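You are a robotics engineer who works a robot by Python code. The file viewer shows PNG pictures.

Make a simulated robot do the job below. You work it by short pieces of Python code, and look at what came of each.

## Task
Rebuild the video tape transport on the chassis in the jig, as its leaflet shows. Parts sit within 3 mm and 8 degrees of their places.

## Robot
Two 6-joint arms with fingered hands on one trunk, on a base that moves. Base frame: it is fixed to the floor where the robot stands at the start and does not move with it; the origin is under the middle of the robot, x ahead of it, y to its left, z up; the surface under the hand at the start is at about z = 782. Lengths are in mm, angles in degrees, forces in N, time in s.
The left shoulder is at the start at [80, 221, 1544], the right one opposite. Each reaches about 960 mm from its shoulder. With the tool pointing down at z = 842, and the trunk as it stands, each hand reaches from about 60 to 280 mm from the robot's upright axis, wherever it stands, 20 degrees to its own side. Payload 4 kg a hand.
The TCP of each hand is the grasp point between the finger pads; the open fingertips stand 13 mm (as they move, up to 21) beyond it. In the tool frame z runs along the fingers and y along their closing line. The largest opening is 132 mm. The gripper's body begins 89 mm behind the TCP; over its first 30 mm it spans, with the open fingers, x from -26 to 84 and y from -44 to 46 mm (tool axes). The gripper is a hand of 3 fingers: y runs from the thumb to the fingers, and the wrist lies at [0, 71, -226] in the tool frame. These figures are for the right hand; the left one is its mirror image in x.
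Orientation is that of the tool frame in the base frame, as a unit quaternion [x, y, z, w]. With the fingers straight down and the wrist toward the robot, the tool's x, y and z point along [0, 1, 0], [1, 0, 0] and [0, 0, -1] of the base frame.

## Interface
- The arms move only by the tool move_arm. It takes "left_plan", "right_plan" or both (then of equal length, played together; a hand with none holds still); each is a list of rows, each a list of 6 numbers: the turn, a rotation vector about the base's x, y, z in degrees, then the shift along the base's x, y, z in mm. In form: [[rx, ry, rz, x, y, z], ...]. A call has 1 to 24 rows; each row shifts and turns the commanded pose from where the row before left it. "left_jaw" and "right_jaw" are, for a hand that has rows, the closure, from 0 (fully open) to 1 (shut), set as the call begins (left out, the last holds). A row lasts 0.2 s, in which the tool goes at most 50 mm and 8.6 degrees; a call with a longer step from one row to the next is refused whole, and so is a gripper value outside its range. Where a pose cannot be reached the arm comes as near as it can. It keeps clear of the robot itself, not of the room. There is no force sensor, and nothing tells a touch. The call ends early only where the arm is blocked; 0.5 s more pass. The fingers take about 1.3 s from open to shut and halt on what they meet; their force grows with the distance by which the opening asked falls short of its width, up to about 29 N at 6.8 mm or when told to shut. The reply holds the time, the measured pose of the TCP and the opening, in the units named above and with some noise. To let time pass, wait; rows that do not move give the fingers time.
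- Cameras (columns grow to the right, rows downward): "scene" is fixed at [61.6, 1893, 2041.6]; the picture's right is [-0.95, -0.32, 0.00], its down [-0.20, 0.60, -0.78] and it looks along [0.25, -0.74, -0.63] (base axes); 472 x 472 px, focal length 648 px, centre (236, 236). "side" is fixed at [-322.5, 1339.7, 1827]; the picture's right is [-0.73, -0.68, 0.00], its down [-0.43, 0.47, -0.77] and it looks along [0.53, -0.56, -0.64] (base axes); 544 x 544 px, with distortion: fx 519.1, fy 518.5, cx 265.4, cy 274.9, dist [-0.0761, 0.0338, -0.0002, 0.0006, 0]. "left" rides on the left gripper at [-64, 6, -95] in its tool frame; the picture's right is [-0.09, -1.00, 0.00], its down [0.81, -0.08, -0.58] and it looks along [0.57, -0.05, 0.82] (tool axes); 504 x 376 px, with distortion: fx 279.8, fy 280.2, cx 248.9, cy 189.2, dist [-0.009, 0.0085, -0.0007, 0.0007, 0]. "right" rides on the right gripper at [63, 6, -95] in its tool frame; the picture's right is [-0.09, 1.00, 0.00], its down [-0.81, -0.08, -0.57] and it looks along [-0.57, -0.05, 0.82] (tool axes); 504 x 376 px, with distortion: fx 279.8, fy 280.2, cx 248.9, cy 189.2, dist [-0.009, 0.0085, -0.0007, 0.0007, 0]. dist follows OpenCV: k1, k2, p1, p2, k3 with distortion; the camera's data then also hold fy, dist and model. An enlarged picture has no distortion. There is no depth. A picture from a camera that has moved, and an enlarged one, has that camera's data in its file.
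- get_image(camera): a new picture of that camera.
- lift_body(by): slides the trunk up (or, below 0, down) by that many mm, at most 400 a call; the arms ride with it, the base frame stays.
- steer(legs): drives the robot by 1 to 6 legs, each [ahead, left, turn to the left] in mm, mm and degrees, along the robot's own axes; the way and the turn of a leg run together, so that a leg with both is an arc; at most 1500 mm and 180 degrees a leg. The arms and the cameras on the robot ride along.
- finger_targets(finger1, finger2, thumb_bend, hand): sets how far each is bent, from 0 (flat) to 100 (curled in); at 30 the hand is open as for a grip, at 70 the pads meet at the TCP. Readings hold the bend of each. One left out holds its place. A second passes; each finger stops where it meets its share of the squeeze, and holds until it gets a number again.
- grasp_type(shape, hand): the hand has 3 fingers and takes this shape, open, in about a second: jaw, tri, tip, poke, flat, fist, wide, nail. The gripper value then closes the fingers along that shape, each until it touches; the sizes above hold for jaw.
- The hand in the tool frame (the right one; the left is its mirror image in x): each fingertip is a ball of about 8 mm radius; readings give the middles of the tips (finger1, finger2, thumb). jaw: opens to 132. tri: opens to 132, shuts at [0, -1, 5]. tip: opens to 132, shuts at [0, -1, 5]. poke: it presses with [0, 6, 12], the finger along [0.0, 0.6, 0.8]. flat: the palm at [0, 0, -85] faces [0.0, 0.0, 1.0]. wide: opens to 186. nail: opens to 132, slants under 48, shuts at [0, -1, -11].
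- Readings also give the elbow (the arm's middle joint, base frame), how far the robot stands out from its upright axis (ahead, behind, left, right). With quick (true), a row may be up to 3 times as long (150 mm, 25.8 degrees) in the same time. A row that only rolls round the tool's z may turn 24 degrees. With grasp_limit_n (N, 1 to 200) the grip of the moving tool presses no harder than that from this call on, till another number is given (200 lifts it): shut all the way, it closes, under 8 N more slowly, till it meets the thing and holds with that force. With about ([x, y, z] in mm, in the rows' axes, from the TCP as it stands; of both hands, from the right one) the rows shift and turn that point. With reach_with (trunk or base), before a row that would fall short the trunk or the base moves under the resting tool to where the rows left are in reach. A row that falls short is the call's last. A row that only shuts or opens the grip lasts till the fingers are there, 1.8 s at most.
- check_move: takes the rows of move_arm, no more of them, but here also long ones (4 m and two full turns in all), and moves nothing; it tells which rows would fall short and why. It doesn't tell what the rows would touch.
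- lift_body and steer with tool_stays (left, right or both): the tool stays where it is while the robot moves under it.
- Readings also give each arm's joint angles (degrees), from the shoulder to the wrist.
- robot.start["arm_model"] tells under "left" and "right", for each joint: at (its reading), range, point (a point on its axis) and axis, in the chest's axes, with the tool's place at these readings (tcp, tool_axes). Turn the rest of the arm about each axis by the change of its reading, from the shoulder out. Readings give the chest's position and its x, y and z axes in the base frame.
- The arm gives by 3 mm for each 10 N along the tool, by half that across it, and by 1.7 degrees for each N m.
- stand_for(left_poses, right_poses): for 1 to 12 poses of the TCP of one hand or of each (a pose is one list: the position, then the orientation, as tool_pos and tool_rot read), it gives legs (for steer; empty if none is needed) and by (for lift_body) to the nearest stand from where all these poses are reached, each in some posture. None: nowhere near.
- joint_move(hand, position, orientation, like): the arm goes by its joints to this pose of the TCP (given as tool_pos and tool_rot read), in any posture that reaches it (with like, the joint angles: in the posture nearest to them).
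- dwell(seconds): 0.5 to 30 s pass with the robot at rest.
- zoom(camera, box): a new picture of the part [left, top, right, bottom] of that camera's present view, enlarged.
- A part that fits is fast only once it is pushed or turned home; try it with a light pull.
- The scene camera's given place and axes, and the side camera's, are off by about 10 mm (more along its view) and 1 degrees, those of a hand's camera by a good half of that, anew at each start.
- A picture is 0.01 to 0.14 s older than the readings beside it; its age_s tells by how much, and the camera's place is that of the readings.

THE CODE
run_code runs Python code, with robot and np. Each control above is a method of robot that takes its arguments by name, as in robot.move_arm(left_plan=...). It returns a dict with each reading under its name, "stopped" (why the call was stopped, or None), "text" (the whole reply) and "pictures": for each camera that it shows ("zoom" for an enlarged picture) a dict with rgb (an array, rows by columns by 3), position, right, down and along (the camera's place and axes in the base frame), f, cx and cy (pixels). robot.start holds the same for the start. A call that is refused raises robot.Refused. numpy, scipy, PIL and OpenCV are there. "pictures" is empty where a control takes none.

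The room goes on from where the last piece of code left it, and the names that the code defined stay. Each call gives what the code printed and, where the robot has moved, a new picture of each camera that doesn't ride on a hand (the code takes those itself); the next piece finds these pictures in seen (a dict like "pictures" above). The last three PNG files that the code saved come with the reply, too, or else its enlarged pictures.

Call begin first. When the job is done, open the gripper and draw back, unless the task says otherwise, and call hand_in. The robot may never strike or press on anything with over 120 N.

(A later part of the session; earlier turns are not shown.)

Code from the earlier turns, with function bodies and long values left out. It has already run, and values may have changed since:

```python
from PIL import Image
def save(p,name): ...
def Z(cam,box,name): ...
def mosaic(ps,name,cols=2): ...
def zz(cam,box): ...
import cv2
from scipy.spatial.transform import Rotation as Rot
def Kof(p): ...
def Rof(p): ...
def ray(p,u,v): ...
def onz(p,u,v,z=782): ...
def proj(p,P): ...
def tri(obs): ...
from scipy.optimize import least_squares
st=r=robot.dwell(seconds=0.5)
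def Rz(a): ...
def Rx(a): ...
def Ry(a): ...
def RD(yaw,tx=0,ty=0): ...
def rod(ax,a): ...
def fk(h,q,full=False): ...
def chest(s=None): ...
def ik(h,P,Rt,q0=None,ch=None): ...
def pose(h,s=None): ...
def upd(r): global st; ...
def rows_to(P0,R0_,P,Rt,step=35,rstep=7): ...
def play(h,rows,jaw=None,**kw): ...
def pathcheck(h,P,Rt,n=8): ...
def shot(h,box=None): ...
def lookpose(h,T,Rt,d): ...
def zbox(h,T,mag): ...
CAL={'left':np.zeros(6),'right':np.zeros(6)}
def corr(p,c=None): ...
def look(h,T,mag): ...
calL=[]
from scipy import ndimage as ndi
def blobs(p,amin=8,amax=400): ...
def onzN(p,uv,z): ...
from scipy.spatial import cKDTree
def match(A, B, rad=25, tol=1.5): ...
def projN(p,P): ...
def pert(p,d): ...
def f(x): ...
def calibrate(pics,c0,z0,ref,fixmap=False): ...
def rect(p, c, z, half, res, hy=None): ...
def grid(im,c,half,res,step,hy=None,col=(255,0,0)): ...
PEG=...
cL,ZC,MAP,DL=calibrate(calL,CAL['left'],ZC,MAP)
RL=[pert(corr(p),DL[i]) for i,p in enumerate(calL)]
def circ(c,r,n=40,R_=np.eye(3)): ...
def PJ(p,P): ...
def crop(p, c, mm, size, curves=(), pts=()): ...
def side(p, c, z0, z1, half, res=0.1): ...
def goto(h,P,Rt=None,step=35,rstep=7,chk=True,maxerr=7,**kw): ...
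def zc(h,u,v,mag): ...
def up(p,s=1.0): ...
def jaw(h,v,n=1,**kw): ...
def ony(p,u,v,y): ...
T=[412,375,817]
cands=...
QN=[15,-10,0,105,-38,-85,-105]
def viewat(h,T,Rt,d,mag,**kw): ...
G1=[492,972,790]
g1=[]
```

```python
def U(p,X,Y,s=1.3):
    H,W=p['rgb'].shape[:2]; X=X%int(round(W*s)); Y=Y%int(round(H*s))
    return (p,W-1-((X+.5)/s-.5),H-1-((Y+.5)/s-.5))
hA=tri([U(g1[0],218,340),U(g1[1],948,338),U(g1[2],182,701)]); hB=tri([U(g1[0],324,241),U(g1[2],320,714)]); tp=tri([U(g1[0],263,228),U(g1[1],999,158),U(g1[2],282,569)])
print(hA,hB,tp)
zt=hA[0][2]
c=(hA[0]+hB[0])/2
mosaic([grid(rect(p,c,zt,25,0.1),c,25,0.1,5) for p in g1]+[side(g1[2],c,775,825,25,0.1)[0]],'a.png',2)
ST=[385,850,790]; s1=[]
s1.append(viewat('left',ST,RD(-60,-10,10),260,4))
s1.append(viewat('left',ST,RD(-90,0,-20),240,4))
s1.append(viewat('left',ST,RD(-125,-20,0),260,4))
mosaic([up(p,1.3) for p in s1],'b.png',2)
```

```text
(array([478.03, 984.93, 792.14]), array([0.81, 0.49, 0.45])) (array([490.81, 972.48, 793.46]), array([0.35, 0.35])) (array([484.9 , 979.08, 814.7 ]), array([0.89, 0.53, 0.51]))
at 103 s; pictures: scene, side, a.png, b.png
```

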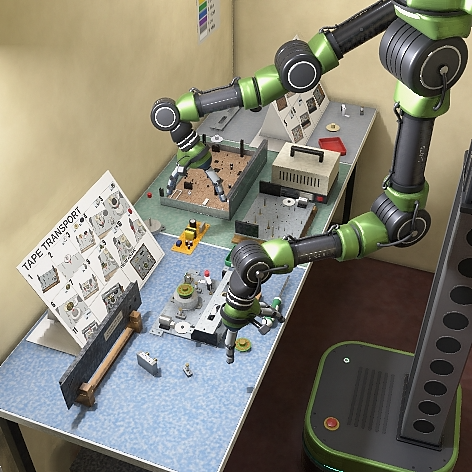

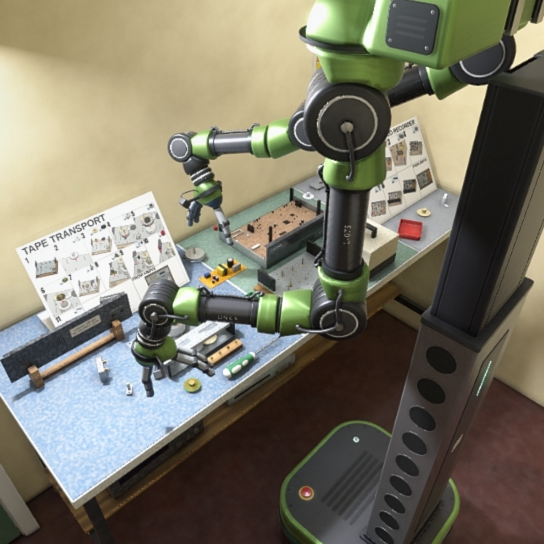

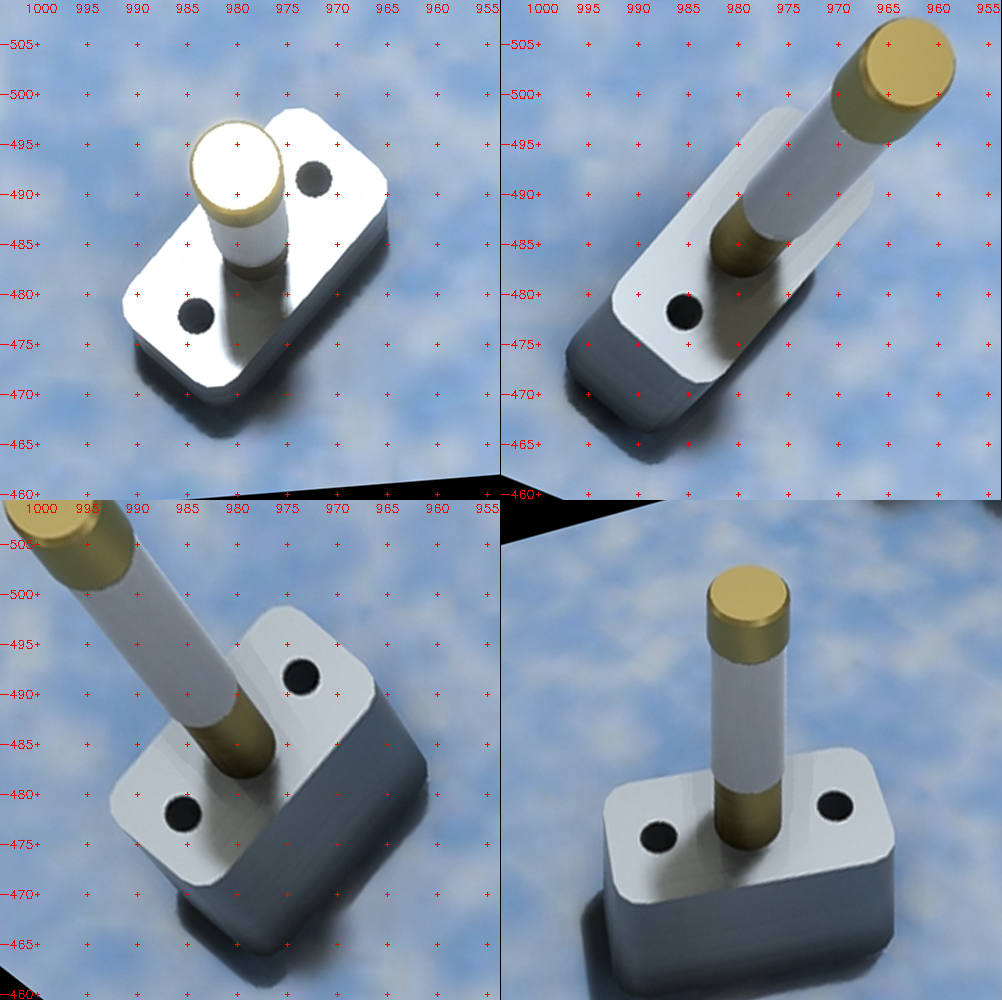

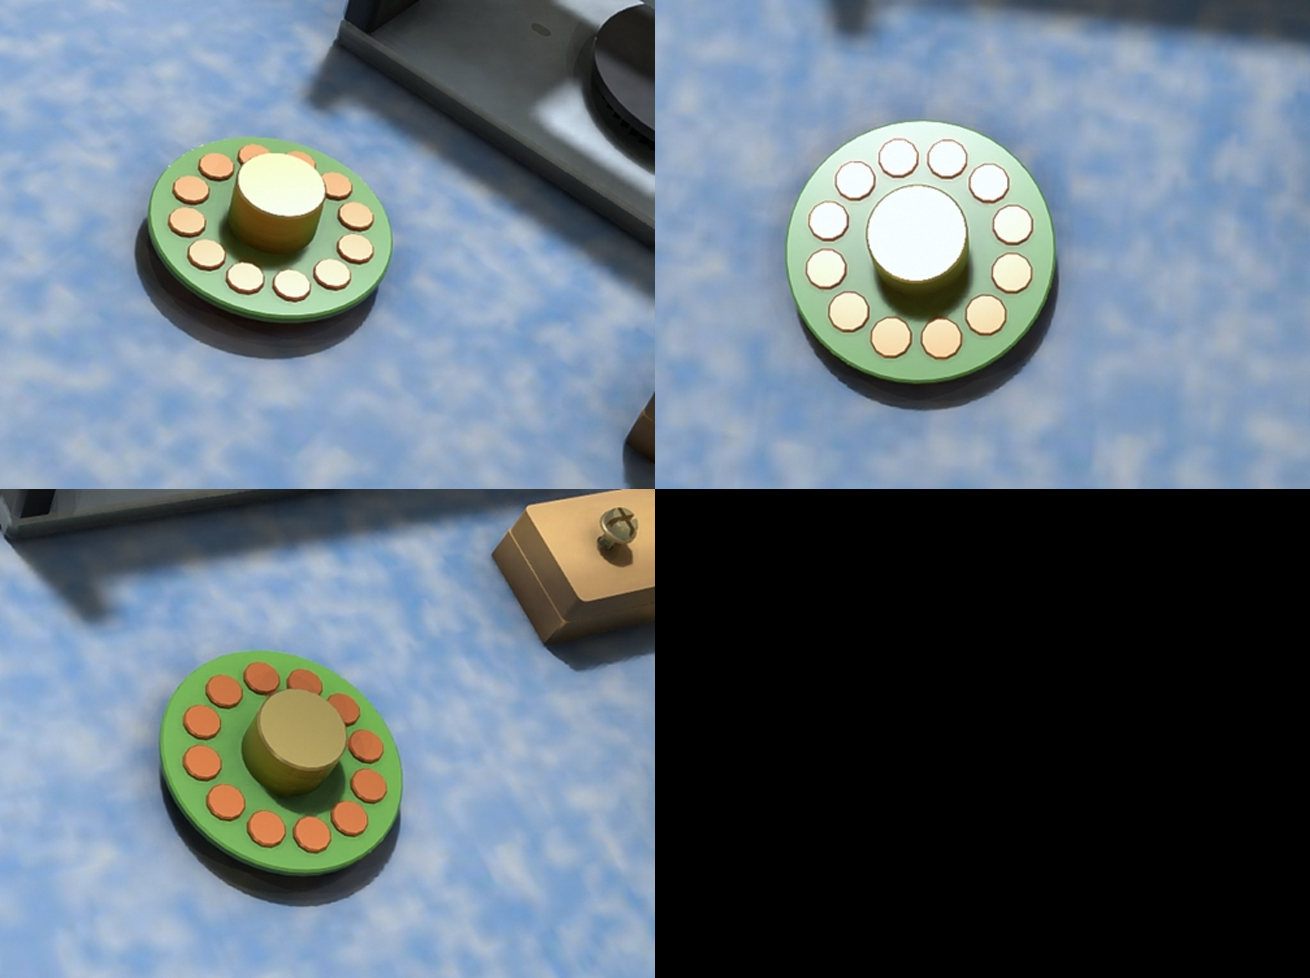

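```python
print('stator top',tri([U(s1[0],281,184),U(s1[1],917,233),U(s1[2],302,728)]))
goto('left',[380,900,1020],RD(-90))
upd(robot.steer(legs=[[0,190,0]])); print(st['robot x, y, heading'],st['right_tool_pos'])
goto('right',[540,560,1020],Ry(-20)@RD(50))
goto('right',[400,420,1000],RD(90))
calR=[]
plist=[(lookpose('right',T,RD(y,tx,ty),d),RD(y,tx,ty)) for y,ty,tx,d in [(90,0,0,280),(90,15,0,260),(115,15,0,265),(135,10,-10,290),(120,0,5,300),(90,10,-20,280),(65,0,-15,290),(45,0,-20,300),(20,-5,-25,310),(70,-5,-5,310),(90,0,15,290)]]
plist+=[([330,420,1020],RD(90)),([330,290,1020],RD(90)),([430,290,1000],RD(90,0,12)),([420,420,960],RD(90,0,12)),([350,370,900],RD(90,0,10))]
for P,Rt in plist:
    try: e=goto('right',P,Rt)
    except Exception as ex: print(str(ex)[:300]); continue
    upd(robot.dwell(seconds=0.5))
    calR.append(look('right',T,1.9))
mosaic([p['rgb'][::2,::2] for p in calR],'a.png',4)
```

```text
stator top (array([383.27, 860.03, 798.99]), array([0.6 , 0.36, 0.3 ]))
[-0.4, 704.9, 0.3] [597.1, 768.8, 1019.8]
Traceback (most recent call last):
  File "code27", line 5, in <module>
    goto('right',[540,560,1020],Ry(-20)@RD(50))
    ~~~~^^^^^^^^^^^^^^^^^^^^^^^^^^^^^^^^^^^^^^^
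  File "code17", line 9, in goto
    if 'every row is in reach' not in c['text']: raise Exception('check: '+c['text'])
                                                 ^^^^^^^^^^^^^^^^^^^^^^^^^^^^^^^^^^^^
Exception: check: right hand would fall short: row 1, 2, 3, 4, 5, 6, 7, 8 (row 1: joint 5 at its end (1 is at the shoulder); short by 25.0 mm and 6.0 degrees; no clear posture reaches the last pose from here; it does with the base 0.0 mm ahead and 100.0 to the left; it does with the tool turned by [11.0, -10.0, 4.0] degrees about the base axes; with reach_with the robot looks for a place from which the rows are in reach)
right fingertips at the last pose, as now bent (base frame): [[576.0, 624.0, 1030.0], [593.0, 609.0, 1036.0], [494.0, 502.0, 1000.0]]
at 107 s; pictures: scene, side
```

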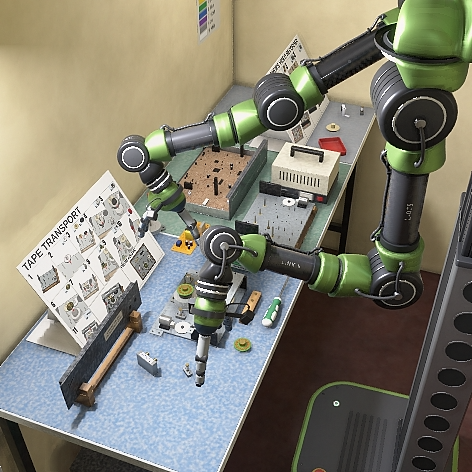

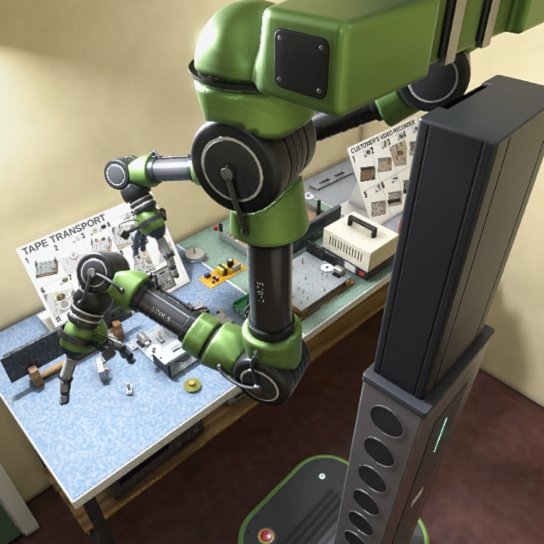

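```python
goto('right',[620,720,1050],Ry(-32)@RD(0))
goto('right',[520,540,1030],Ry(-28)@RD(60))
goto('right',[400,400,1000],RD(90))
calR=[]
plist=[(lookpose('right',T,RD(y,tx,ty),d),RD(y,tx,ty)) for y,ty,tx,d in [(90,0,0,280),(90,15,0,260),(115,15,0,265),(135,10,-10,290),(120,0,5,300),(90,10,-20,280),(65,0,-15,290),(45,0,-20,300),(20,-5,-25,310),(70,-5,-5,310),(90,0,15,290)]]
plist+=[([330,420,1020],RD(90)),([330,290,1020],RD(90)),([430,290,1000],RD(90,0,12)),([420,420,960],RD(90,0,12)),([350,370,900],RD(90,0,10))]
for P,Rt in plist:
    try: e=goto('right',P,Rt)
    except Exception as ex: print(str(ex)[:300]); continue
    upd(robot.dwell(seconds=0.5))
    calR.append(look('right',T,1.9))
mosaic([p['rgb'][::2,::2] for p in calR],'a.png',4)
cR,ZR,MAPR,DR=calibrate(calR,np.zeros(6),ZC,MAP)
```

```text
Traceback (most recent call last):
  File "code28", line 2, in <module>
    goto('right',[620,720,1050],Ry(-32)@RD(0))
    ~~~~^^^^^^^^^^^^^^^^^^^^^^^^^^^^^^^^^^^^^^
  File "code17", line 9, in goto
    if 'every row is in reach' not in c['text']: raise Exception('check: '+c['text'])
                                                 ^^^^^^^^^^^^^^^^^^^^^^^^^^^^^^^^^^^^
Exception: check: right hand would fall short: row 1, 2, 3, 4, 5 (row 1: joint 5 at its end (1 is at the shoulder); short by 12.0 mm and 6.0 degrees; another posture of the arm reaches the last pose; with reach_with the robot looks for a place from which the rows are in reach)
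right fingertips at the last pose, as now bent (base frame): [[683.0, 731.0, 1086.0], [683.0, 707.0, 1086.0], [556.0, 720.0, 1008.0]]
at 107 s; pictures: scene, side
```

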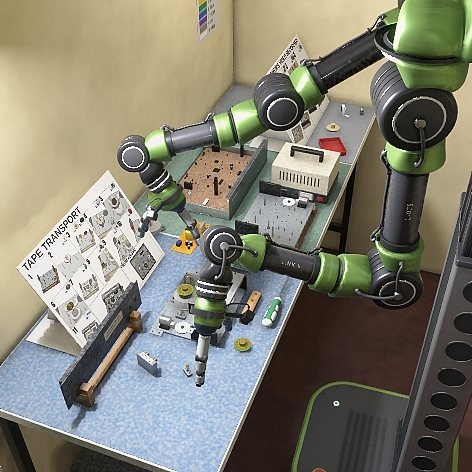

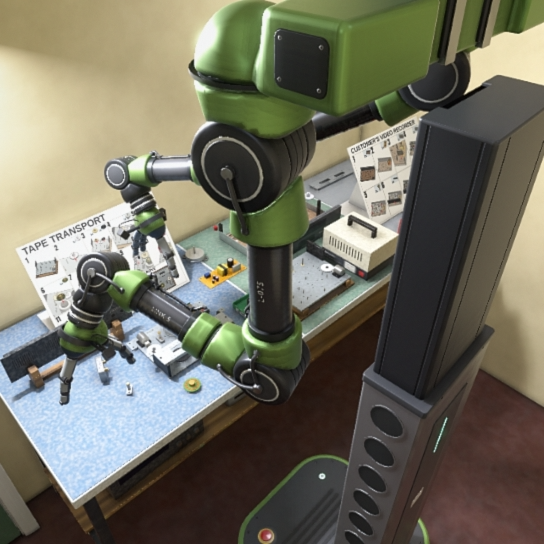

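```python
def jpath(h,P,Rt,q0=None,n=None):
    qa=np.array(st[h+'_joint angles'],float); qb,e=ik(h,P,Rt,q0=q0 if q0 is not None else qa)
    if e>2: raise Exception(f'no ik {e} {qb}')
    cp,cR=chest(); n=n or int(max(4,np.max(np.abs(qb-qa))/5))
    Ps=[];Rs=[]
    for k in range(n+1):
        p,Rr=fk(h,qa+(qb-qa)*k/n); Ps.append(cR@p+cp); Rs.append(cR@Rr)
    Ps=np.array(Ps); P0,Ra=pose(h); w=np.linspace(1,0,n+1)[:,None]
    Ps=Ps+w*(P0-Ps[0])
    rows=[]
    for k in range(n): rows+=rows_to(Ps[k],Rs[k],Ps[k+1],Rs[k+1],45,8)
    return rows,Ps,qb
def checkrows(h,rows):
    rr=rows if len(rows)<=24 else [list(np.r_[Rot.concatenate([Rot.from_rotvec(r[:3],degrees=True) for r in rows[i:i+2]]).mean().as_rotvec(degrees=True)*len(rows[i:i+2]),np.sum(rows[i:i+2],0)[3:]].astype(float)) for i in range(0,len(rows),2)]
    return robot.check_move(**{h+'_plan':[[float(a) for a in r] for r in rr[:24]]})['text']
rows,Ps,qb=jpath('right',[400,400,1000],RD(90),QN); print(len(rows),qb); print(Ps[::2]); print(checkrows('right',rows))
```

```text
26 [   2.44   -8.49    0.    114.53  -40.87 -100.82 -102.23]
[[ 597.1   768.8  1019.8 ]
 [ 612.65  747.46 1001.23]
 [ 622.94  724.19  986.13]
 [ 627.7   699.22  974.14]
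 [ 626.84  672.72  964.93]
 [ 620.42  644.9   958.22]
 [ 608.6   615.94  953.86]
 [ 591.64  586.02  951.78]
 [ 569.84  555.32  952.08]
 [ 543.55  524.06  954.96]
 [ 513.1   492.51  960.75]
 [ 478.81  461.01  969.88]
 [ 441.01  430.    982.8 ]
 [ 400.    400.   1000.  ]]
every row is in reach
right fingertips at the last pose, as now bent (base frame): [[386.0, 474.0, 996.0], [410.0, 474.0, 996.0], [398.0, 325.0, 997.0]]
at 107 s; pictures: scene, side
```

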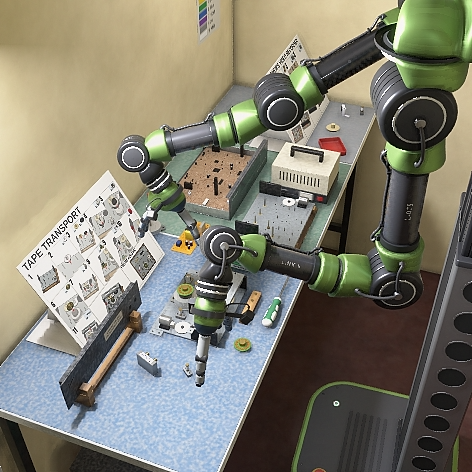

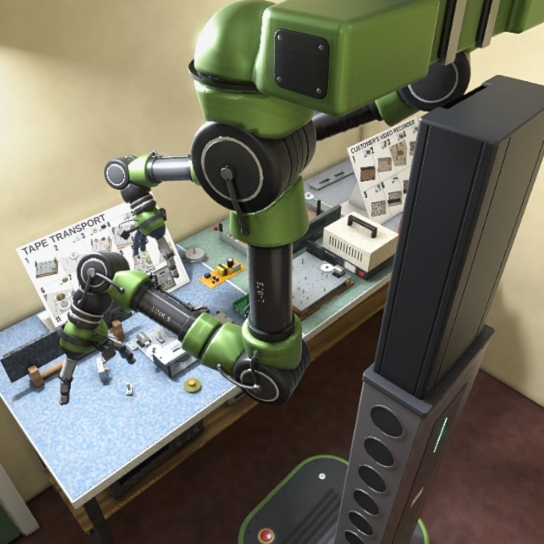

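```python
play('right',rows); print(pose('right')[0])
goto('right',[400,400,1000],RD(90))
calR=[]
plist=[(lookpose('right',T,RD(y,tx,ty),d),RD(y,tx,ty)) for y,ty,tx,d in [(90,0,0,280),(90,15,0,260),(115,15,0,265),(135,10,-10,290),(120,0,5,300),(90,10,-20,280),(65,0,-15,290),(45,0,-20,300),(20,-5,-25,310),(70,-5,-5,310),(90,0,15,290)]]
plist+=[([330,420,1020],RD(90)),([330,290,1020],RD(90)),([430,290,1000],RD(90,0,12)),([420,420,960],RD(90,0,12)),([350,370,900],RD(90,0,10))]
for P,Rt in plist:
    try: e=goto('right',P,Rt)
    except Exception as ex: print(str(ex)[:300]); continue
    upd(robot.dwell(seconds=0.5))
    calR.append(look('right',T,1.9))
mosaic([p['rgb'][::2,::2] for p in calR],'a.png',4)
cR,ZR,MAPR,DR=calibrate(calR,np.zeros(6),ZC,MAP)
```

```text
[ 399.4  399.5 1001.8]
check: right hand would fall short: row 4 (row 4: the arm would meet the robot's body; short by 18.0 mm and 6.0 degrees; no clear posture reaches the last pose from here; it does with the base 0.0 mm ahead and 100.0 to the left; it does with the tool turned by [-13.0, -7.0, 0.0] degrees about the ba
0 34 [-2.8  -1.87]; 1 35 [-3.25 -2.27]; 2 34 [-1.99 -2.73]; 3 31 [-1.06 -3.18]; 4 31 [-4.98 -1.11]; 5 33 [-4.4  -1.64]; 6 32 [-6.44  0.65]; 7 32 [-4.4   3.12]; 8 32 [-4.17  0.54]; 9 34 [-4.46 -2.46]; 10 34 [-4.72 -0.89]; 11 31 [-1.09 -1.47]; 12 32 [-1.8  -2.69]; 13 30 [-3.17 -2.03]; 14 34 [-3.93 -1.72]; 
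cal [ 0.31 -0.16  0.58 -2.25 -0.81  1.5 ] z 816.2962767123099 m 37
[[ 0.07 -0.   -0.02  0.7   0.06 -0.38]
 [-0.05  0.01 -0.01  0.05  0.05  0.71]
 [ 0.    0.09 -0.01  0.4   0.16  0.12]
 [ 0.06 -0.03  0.08  0.06 -0.3   0.14]
 [ 0.02  0.07  0.07 -0.18  0.74 -0.28]
 [-0.01  0.08 -0.    0.24 -1.21  0.55]
 [-0.08  0.1  -0.07 -0.79 -0.28 -0.23]
 [-0.05  0.01 -0.02  0.26 -0.06  0.06]
 [-0.03 -0.02  0.01  0.41  1.1  -0.12]
 [-0.02  0.04 -0.03 -0.86  0.06  0.11]
 [ 0.13  0.02  0.   -0.67 -0.07 -0.64]
 [-0.02 -0.14  0.04  0.77  0.69  0.43]
 [-0.06 -0.09 -0.    0.17 -0.75 -0.25]
 [ 0.02  0.03  0.01 -0.33 -0.41  0.93]
 [ 0.08  0.03 -0.06 -0.37  0.21 -1.37]]
px rms 0.04242035639109276
[0.04 0.06 0.1  0.4  0.4  1.11 0.79 0.36 0.36]
at 144 s; pictures: scene, side, a.png
```

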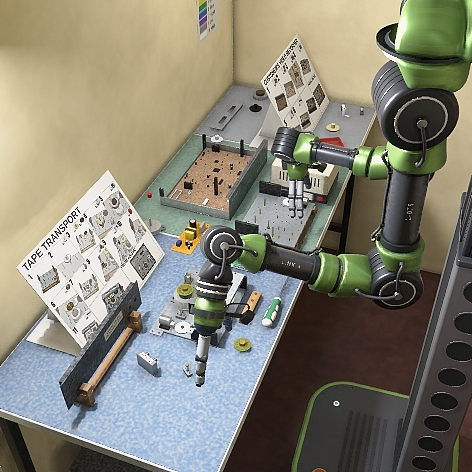

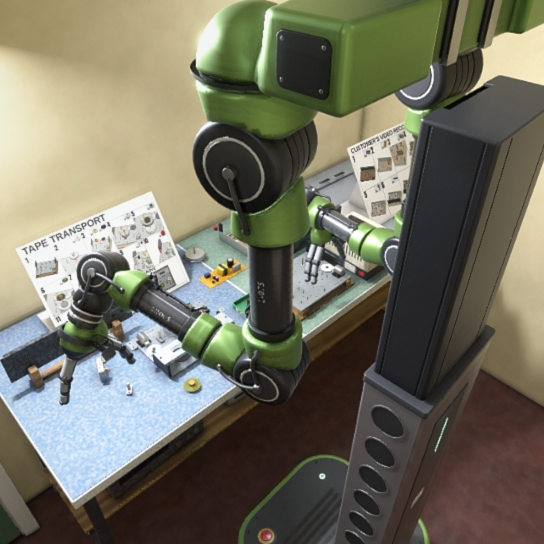

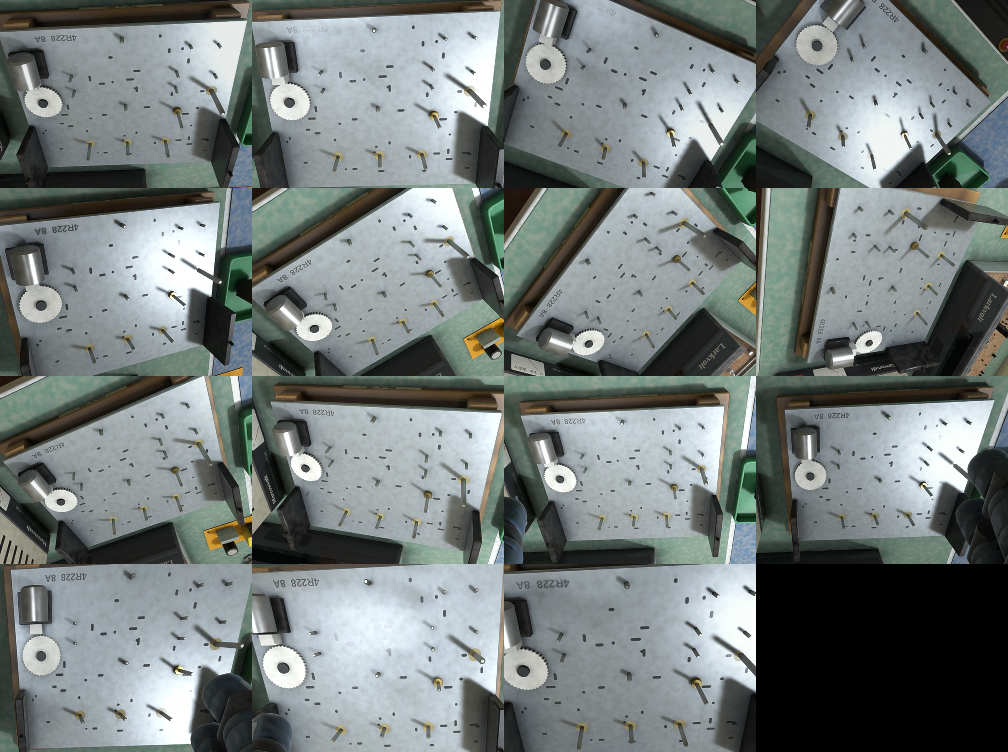

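```python
CAL['right']=cR.copy()
d=MAPR-MAP; print(d.mean(0),d.std(0)); A=np.linalg.lstsq(np.c_[MAP-MAP.mean(0),np.ones(len(MAP))],MAPR-MAPR.mean(0),rcond=None)[0]; print(np.round(A,4).tolist())
MAP3=np.c_[MAP,np.full(len(MAP),ZC)]
def locate(ps,D0=None,verbose=True,rad=4):
    # ps: corrected pictures from one pose. returns pose perturbation D that puts them in the chassis map frame
    if isinstance(ps,dict): ps=[ps]
    D=np.zeros(6) if D0 is None else np.array(D0,float)
    Bl=[]
    for p in ps:
        sc=(p['f']/np.abs((ZC-p['position'][2])/p['along'][2]))/2.1
        Bl.append(blobs2(p,sc))
    tr=cKDTree(MAP)
    A=np.concatenate([onzN(pert(p,D),b,ZC)[:,:2] for p,b in zip(ps,Bl) if len(b)])
    best=(0,np.zeros(2))
    for a in A:
        for j in tr.query_ball_point(a,rad):
            t=MAP[j]-a; dd,_=tr.query(A+t); s=np.sum(np.exp(-(dd/0.6)**2))
            if s>best[0]: best=(s,t)
    D[3:5]+=best[1]
    for th in (1.0,0.5,0.3):
        M=[]
        for p,b in zip(ps,Bl):
            if not len(b): M.append(None); continue
            dd,j=tr.query(onzN(pert(p,D),b,ZC)[:,:2]); k=dd<th; M.append((b[k,:2],j[k]))
        def f(D):
            r=[((projN(pert(p,D),MAP3[m[1]])-m[0])/(p['f']/6000)).ravel() for p,m in zip(ps,M) if m is not None and len(m[1])]
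            return np.r_[np.concatenate(r),D[:3]/0.2,D[3:]/1.0]
        o=least_squares(f,D,loss='soft_l1',f_scale=2); D=o.x
    ids=set(np.concatenate([m[1] for m in M if m is not None]).tolist())
    sd=np.sqrt(np.diag(np.linalg.inv(o.jac.T@o.jac)))
    if verbose: print('locate n',len(ids),'D',D,'rms',round(float(np.sqrt(np.mean(o.fun[:-6]**2))),2),'sd',sd[3:])
    return D,len(ids)
def blobs2(p,sc):
    g=cv2.cvtColor(np.asarray(p['rgb']).astype(np.uint8),cv2.COLOR_RGB2GRAY).astype(np.float32)
    g=cv2.GaussianBlur(g,(0,0),0.7)
    k=int(31*max(sc,0.6))|1
    bg=cv2.medianBlur(g.astype(np.uint8),min(k,151)).astype(np.float32)+1
    d=1-g/bg; lab,n=ndi.label((d>0.22)&(bg>45)); out=[]
    for i,sl in enumerate(ndi.find_objects(lab),1):
        if sl[0].start<3 or sl[1].start<3 or sl[0].stop>g.shape[0]-3 or sl[1].stop>g.shape[1]-3: continue
        s2=(slice(sl[0].start-2,sl[0].stop+2),slice(sl[1].start-2,sl[1].stop+2))
        m=lab[s2]==i; a=m.sum()
        if a<8*sc*sc*0.7 or a>200*sc*sc: continue
        m2=ndi.binary_dilation(m); w=np.clip(d[s2],0,None)*m2
        yy,xx=np.nonzero(m2); ww=w[yy,xx]
        out.append(((xx*ww).sum()/ww.sum()+s2[1].start,(yy*ww).sum()/ww.sum()+s2[0].start,a))
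    return np.array(out)
RR=[]
for p in calR:
    D,n=locate(corr(p)); RR.append(pert(corr(p),D))
WL=[484,474,862];WR=[471,258,862]
mosaic([crop(p,WL,70,300) for p in (RL[10],RL[11],RL[12],RL[15],RL[16],RR[9],RR[10],RR[11])]+[crop(p,WR,70,300) for p in (RL[10],RL[4],RL[15],RL[16],RR[9],RR[10],RR[11],RR[8])],'a.png',4)
```

```text
[ 0.7  -0.95] [0.31 0.4 ]
[[0.9935, 0.003], [-0.0032, 0.9934], [0.0, 0.0]]
locate n 34 D [ 0.09  0.01 -0.19 -1.13  1.4   1.8 ] rms 0.32 sd [0.05 0.06 0.08]
locate n 35 D [-0.02  0.04 -0.19 -1.29  1.22  3.01] rms 0.63 sd [0.07 0.07 0.07]
locate n 34 D [ 0.05  0.12 -0.18 -0.96  1.05  2.43] rms 0.36 sd [0.07 0.08 0.07]
locate n 31 D [ 0.12 -0.02 -0.08 -1.32 -0.08  2.37] rms 0.6 sd [0.09 0.09 0.07]
locate n 32 D [ 0.05  0.08 -0.1  -1.89  1.41  1.91] rms 0.44 sd [0.06 0.08 0.07]
locate n 34 D [ 0.01  0.12 -0.17 -1.64  0.24  2.86] rms 0.48 sd [0.05 0.07 0.09]
locate n 33 D [-0.07  0.11 -0.25 -2.61  1.52  2.01] rms 0.45 sd [0.05 0.06 0.09]
locate n 35 D [-0.04  0.02 -0.2  -1.24  2.3   2.17] rms 0.59 sd [0.06 0.05 0.08]
locate n 33 D [-0.03  0.01 -0.17 -1.54  2.91  2.17] rms 0.44 sd [0.05 0.07 0.1 ]
locate n 34 D [-0.    0.06 -0.21 -2.63  1.86  2.3 ] rms 0.44 sd [0.05 0.05 0.09]
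locate n 35 D [ 0.15  0.03 -0.17 -2.32  1.48  2.01] rms 0.39 sd [0.11 0.1  0.12]
locate n 33 D [ 0.02 -0.12 -0.12 -1.18  1.27  3.02] rms 0.52 sd [0.11 0.12 0.1 ]
locate n 32 D [ 0.01 -0.08 -0.17 -1.06 -0.54  2.12] rms 0.57 sd [0.12 0.11 0.08]
locate n 30 D [ 0.05  0.05 -0.17 -1.18  0.84  3.25] rms 0.54 sd [0.12 0.07 0.06]
locate n 34 D [ 0.1   0.04 -0.23 -1.92  1.36  0.51] rms 0.54 sd [0.03 0.03 0.05]
at 144 s; pictures: a.png
```

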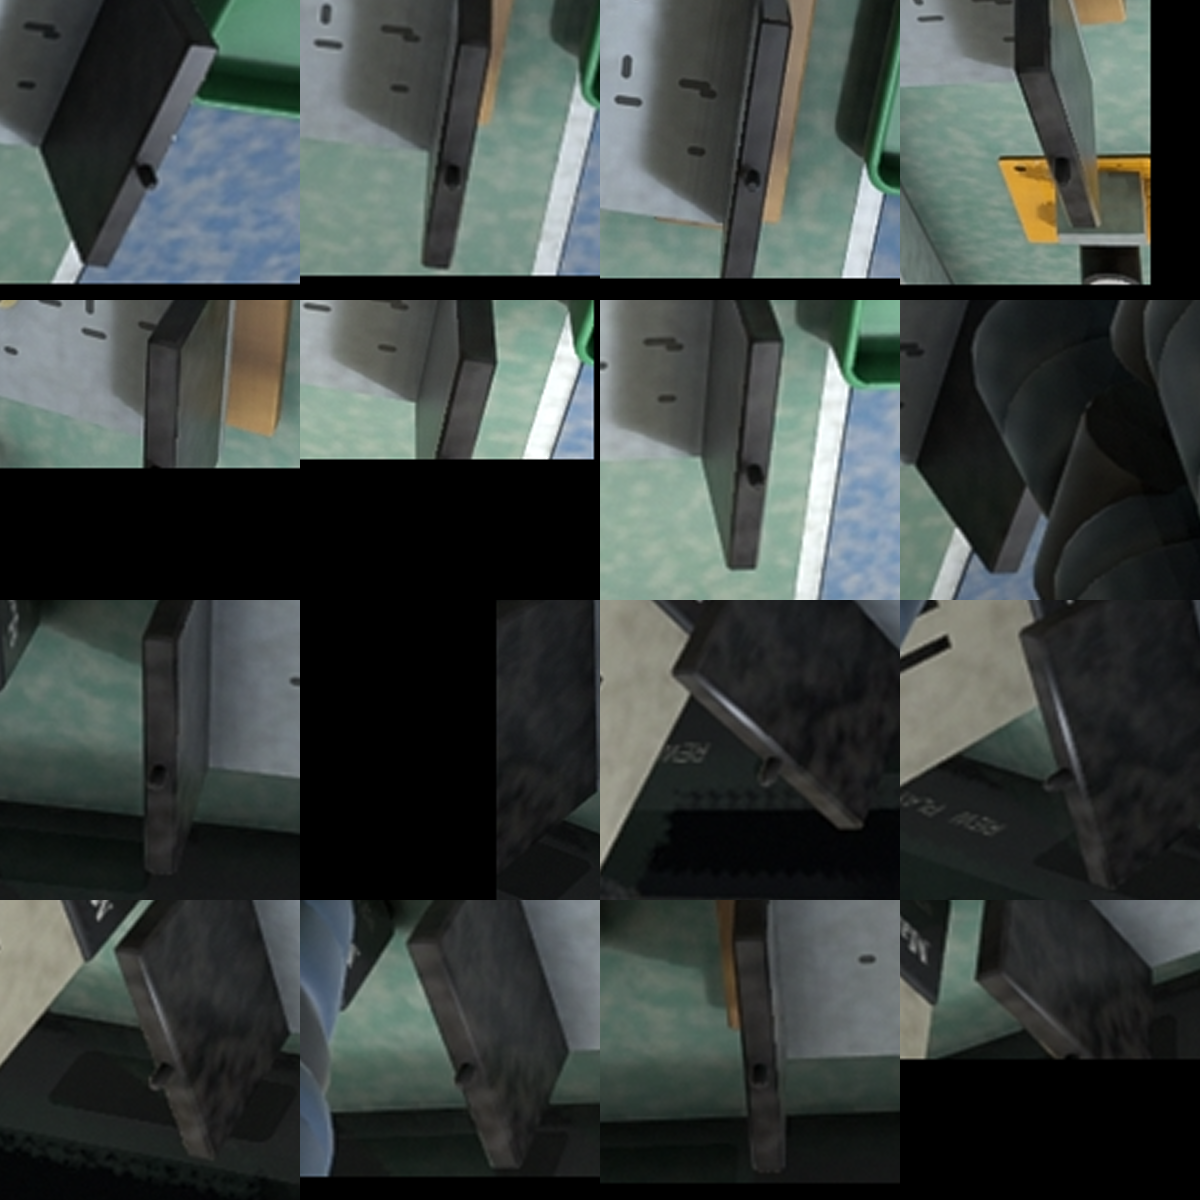

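```python
RL=[pert(corr(p),locate(corr(p),verbose=False)[0]) for p in calL]
C0=np.r_[MAP.mean(0),ZC]
def f(x):
    s=x[0];res=[]
    for raw,loc,c,w in ((calL,RL,x[1:7],x[13:17]),(calR,RR,x[7:13],x[17:21])):
        for p,l in zip(raw,loc):
            Rw=Rz(w[3]); pos=C0+Rw@((l['position']-C0)*s)+w[:3]; Rc=Rw@Rof(l)
            q=corr(p,c); Rd=Rc@Rof(q).T
            dt=pos-(p['P']+Rd@(q['position']-p['P']))
            res+=[Rot.from_matrix(Rd).as_rotvec(degrees=True)/0.08,dt/0.5]
    return np.r_[np.concatenate(res),(x[15]-x[19])/0.7]
o=least_squares(f,np.r_[1,CAL['left'],CAL['right'],np.zeros(8)]); x=o.x
print(x[0],x[1:7],x[7:13],x[13:17],x[17:21],np.sqrt(np.mean(o.fun**2)))
s=x[0]; w=x[13:17]
def tomap(P): return C0+(np.atleast_2d(P)-C0)@Rz(w[3]).T*s+w[:3]
MAP3=tomap(MAP3); MAP=MAP3[:,:2].copy()
for k,v in PEG.items(): v[:2]=tomap([v[0],v[1],ZC])[0,:2]
ZC=float(MAP3[0,2]); CAL['left']=x[1:7].copy(); CAL['right']=x[7:13].copy(); print(ZC)
RL=[pert(corr(p),locate(corr(p),verbose=False)[0]) for p in calL]; RR=[pert(corr(p),locate(corr(p),verbose=False)[0]) for p in calR]
def cpt(p,c,mm,size,X,Y):
    u,v=PJ(p,c)[0]; d=np.dot(np.array(c)-p['position'],p['along']); s_=size/(mm*p['f']/d)
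    return (p,u+(X%size-size/2)/s_,v+(Y%size-size/2)/s_)
wl=tri([cpt(p,WL,70,300,X,Y) for p,X,Y in ((RL[10],146,174),(RL[11],452,174),(RL[12],752,175),(RL[15],1062,163),(RR[10],754,472))])
wr=tri([cpt(p,WR,70,300,X,Y) for p,X,Y in ((RL[10],158,773),(RL[15],771,766),(RR[9],165,1072),(RR[10],467,1072),(RR[11],759,1072))])
print(wl,wr,np.linalg.norm(wl[0]-wr[0]))
print({k:np.round(v,2).tolist() for k,v in PEG.items()})
```

```text
0.9959534321742692 [-0.1   0.23  0.21  2.53  2.22  4.84] [ 0.33 -0.12  0.56 -2.39 -0.61  0.51] [-0.07  0.09 -0.29  0.04] [ 0.68 -0.84 -0.35  0.22] 0.904815831792016
816.6123198570054
(array([490.73, 475.07, 862.14]), array([0.47, 0.42, 0.52, 0.5 , 0.05])) (array([477.78, 259.5 , 862.23]), array([0.18, 0.27, 0.29, 0.25, 0.25])) 215.9641015917121
{'beige': [481.21, 412.47, 2.0, 26.0], 'idler': [478.51, 367.45, 2.0, 21.0], 'black': [475.8, 322.63, 2.0, 26.0], 'capstan': [436.58, 426.18, 1.7, 29.0], 'pinch': [414.15, 461.42, 2.0, 39.0], 'pinch2': [394.33, 462.5, 1.5, 10.0], 'headL': [362.65, 463.67, 1.5, 9.0], 'headR': [361.18, 437.77, 1.5, 9.0], 'gLf': [405.01, 423.86, 1.5, 12.5], 'gLn': [387.28, 425.04, 1.5, 12.5], 'gRf': [398.82, 320.28, 1.5, 12.5], 'gRn': [380.89, 321.26, 1.5, 12.5], 'drumf': [422.68, 370.59, 2.0, 10.0], 'drumn': [347.28, 375.51, 2.0, 10.0]}
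at 144 s; pictures: none, as the robot has not moved
```

```python
WPL=wl[0];WPR=wr[0]
def base(): return np.array(st['robot x, y, heading'],float)
def drive(x,y,hd=0,**kw):
    b=base(); d=Rz(-b[2])[:2,:2]@(np.array([x,y])-b[:2])
    r=upd(robot.steer(legs=[[float(d[0]),float(d[1]),float(hd-b[2])]],**kw)); print('base',base(),st['chest position']); 
    if r.get('stopped'): raise Exception(r['text'][:500])
    return r
b=base()
goto('right',[400,b[1]-270,1110],RD(100,0,-10))
goto('left',[400,b[1]+330,1110],RD(-100,0,10))
drive(0,20)
print(st['text'])
p=shot('right'); Image.fromarray(up(p,2)).save('a.png'); w1=corr(p)
```

```text
base [-4.9 31.4 -0.5] [-4.3, 25.4, 1545.6]
time_s: 151.4
left_tool_pos: [398.0, 352.8, 1111.6]
left_tool_rot: [0.992, -0.092, 0.084, 0.005]
left_gripper_width: 131.7
left_shape: jaw
left_bend: [30.0, 30.0, 27.0]
left_fingertips: [[-12.4, 75.2, 4.8], [11.0, 73.3, 4.6], [-0.5, -75.2, 4.0]]
left_joint angles: [9.7, -10.3, 0.0, 135.3, -34.7, -98.7, -119.8]
left_elbow: [47.3, 247.4, 1169.1]
right_tool_pos: [393.8, -247.0, 1107.7]
right_tool_rot: [-0.082, 0.993, 0.007, 0.088]
right_gripper_width: 131.9
right_shape: jaw
right_bend: [30.0, 30.0, 30.0]
right_fingertips: [[11.9, 74.6, 5.5], [-11.6, 73.9, 4.9], [0.0, -74.7, 4.5]]
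right_joint angles: [-3.0, -10.8, 0.0, 135.6, -40.2, -104.8, -111.0]
right_elbow: [40.8, -195.2, 1167.8]
trunk travel left (down, up): [-796.0, 44.0]
robot x, y, heading: [-4.9, 31.4, -0.5]
stands out: [427.0, 290.0, 413.0, 359.0]
chest position: [-4.3, 25.4, 1545.6]
chest axes: [[1.0, -0.0081, -0.0011], [0.0082, 1.0, 0.0028], [0.0011, -0.0028, 1.0]]
at 151 s; pictures: scene, side, a.png
```

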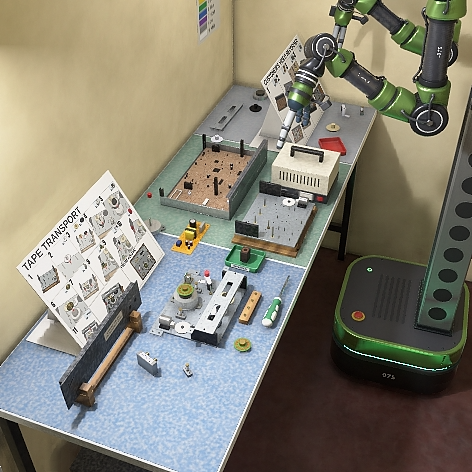

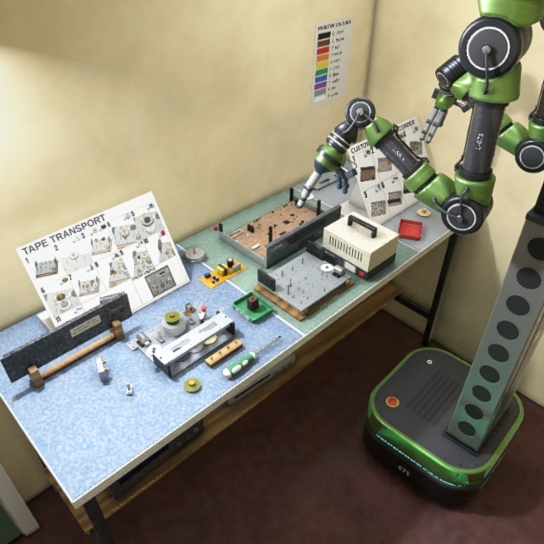

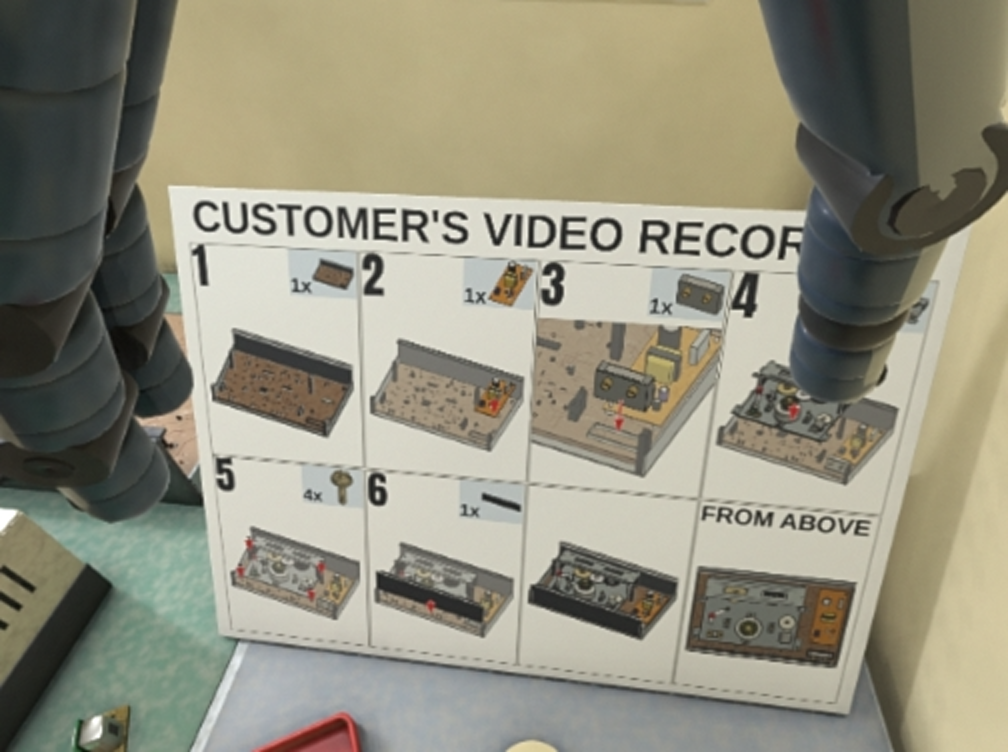

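```python
print('leaf bottom',onz(*U(w1,220,636,2)),onz(*U(w1,850,716,2)))
goto('right',[560,-230,1130],RD(100,0,10)); upd(robot.dwell(seconds=0.5))
w2=corr(shot('right')); Image.fromarray(up(w2,2)).save('a.png')
goto('right',[520,-40,1130],RD(60,-15,0)); upd(robot.dwell(seconds=0.5))
w3=corr(shot('right')); Image.fromarray(up(w3,2)).save('b.png')
```

```text
leaf bottom [447.99 -35.64 782.  ] [ 423.59 -458.74  782.  ]
Traceback (most recent call last):
  File "code34", line 5, in <module>
    goto('right',[520,-40,1130],RD(60,-15,0)); upd(robot.dwell(seconds=0.5))
    ~~~~^^^^^^^^^^^^^^^^^^^^^^^^^^^^^^^^^^^^^
  File "code17", line 9, in goto
    if 'every row is in reach' not in c['text']: raise Exception('check: '+c['text'])
                                                 ^^^^^^^^^^^^^^^^^^^^^^^^^^^^^^^^^^^^
Exception: check: right hand would fall short: row 1, 2, 3, 4, 5, 6, 7 (row 1: joint 5 at its end (1 is at the shoulder); short by 28.0 mm and 7.0 degrees; no clear posture reaches the last pose from here; it does with the base 0.0 mm ahead and 450.0 to the left; with reach_with the robot looks for a place from which the rows are in reach)
right fingertips at the last pose, as now bent (base frame): [[543.0, 26.0, 1144.0], [564.0, 14.0, 1143.0], [482.0, -105.0, 1106.0]]
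at 154 s; pictures: scene, side, a.png
```

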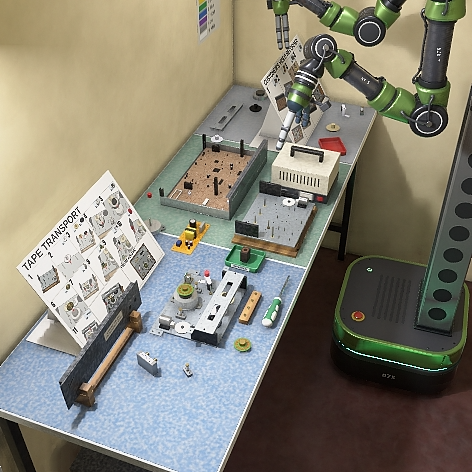

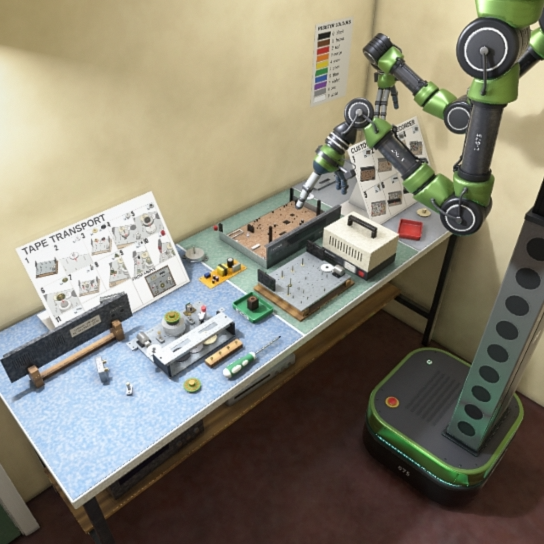

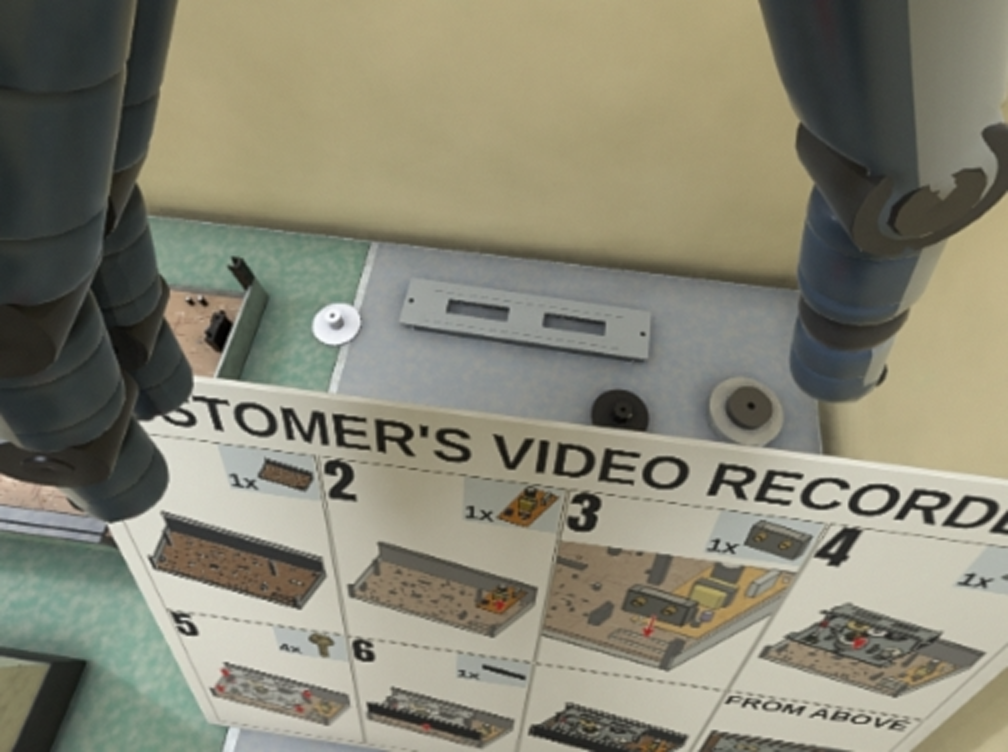

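```python
print('leaf 3',tri([U(w1,552,283,2),U(w2,583,512,2)]),'leaf 2',tri([U(w1,374,276,2),U(w2,340,480,2)]),'leaf 6',tri([U(w1,377,492,2),U(w2,363,650,2)]))
print('table back',onz(*U(w2,150,216,2)),onz(*U(w2,795,292,2)),'right',onz(*U(w2,820,450,2)),onz(*U(w1,888,750,2)))
for n,(X,Y) in dict(gear=(336,324),b1=(411,300),b2=(642,334),black=(620,412),upper=(746,412),caseCorner=(268,298),caseC2=(240,378)).items(): print(n,onz(*U(w2,X,Y,2),786))
A=np.array([448,-35.6,782]);B=np.array([423.6,-458.7,782]);Cc=tri([U(w1,552,283,2),U(w2,583,512,2)])[0]
nrm=np.cross(B-A,Cc-A); nrm/=np.linalg.norm(nrm)
def onplane(p,u,v,A,n):
    d=ray(p,u,v);o=p['position']; return o+d*np.dot(A-o,n)/np.dot(d,n)
print(nrm,onplane(*U(w1,168,185,2),A,nrm),onplane(*U(w1,968,225,2),A,nrm),onplane(*U(w2,600,422,2),A,nrm))
z1=[corr(look('right',t,m)) for t,m in (([772,-55,790],6),([790,-235,790],3.2),([705,-325,790],6),([718,-440,790],6))]
mosaic([up(p,1.3) for p in z1],'a.png')
```

```text
leaf 3 (array([ 563.9 , -261.01, 1008.57]), array([0.21, 0.21])) leaf 2 (array([ 569.86, -160.65, 1006.51]), array([0.56, 0.56])) leaf 6 (array([ 503.44, -155.87,  889.61]), array([0.35, 0.35]))
table back [876.43 158.03 782.  ] [ 836.88 -491.85  782.  ] right [ 677.6  -490.22  782.  ] [ 406.62 -475.    782.  ]
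gear [763.81 -58.63 786.  ]
b1 [ 795.1  -123.66  786.  ]
b2 [ 775.84 -340.79  786.  ]
black [ 697.26 -319.66  786.  ]
upper [ 705.8  -428.93  786.  ]
caseCorner [786.57  10.85 786.  ]
caseC2 [703.27  14.21 786.  ]
[-0.87  0.05  0.49] [ 597.52  -44.61 1045.72] [ 571.89 -462.81 1043.06] [ 587.4  -260.97 1049.86]
at 154 s; pictures: a.png
```

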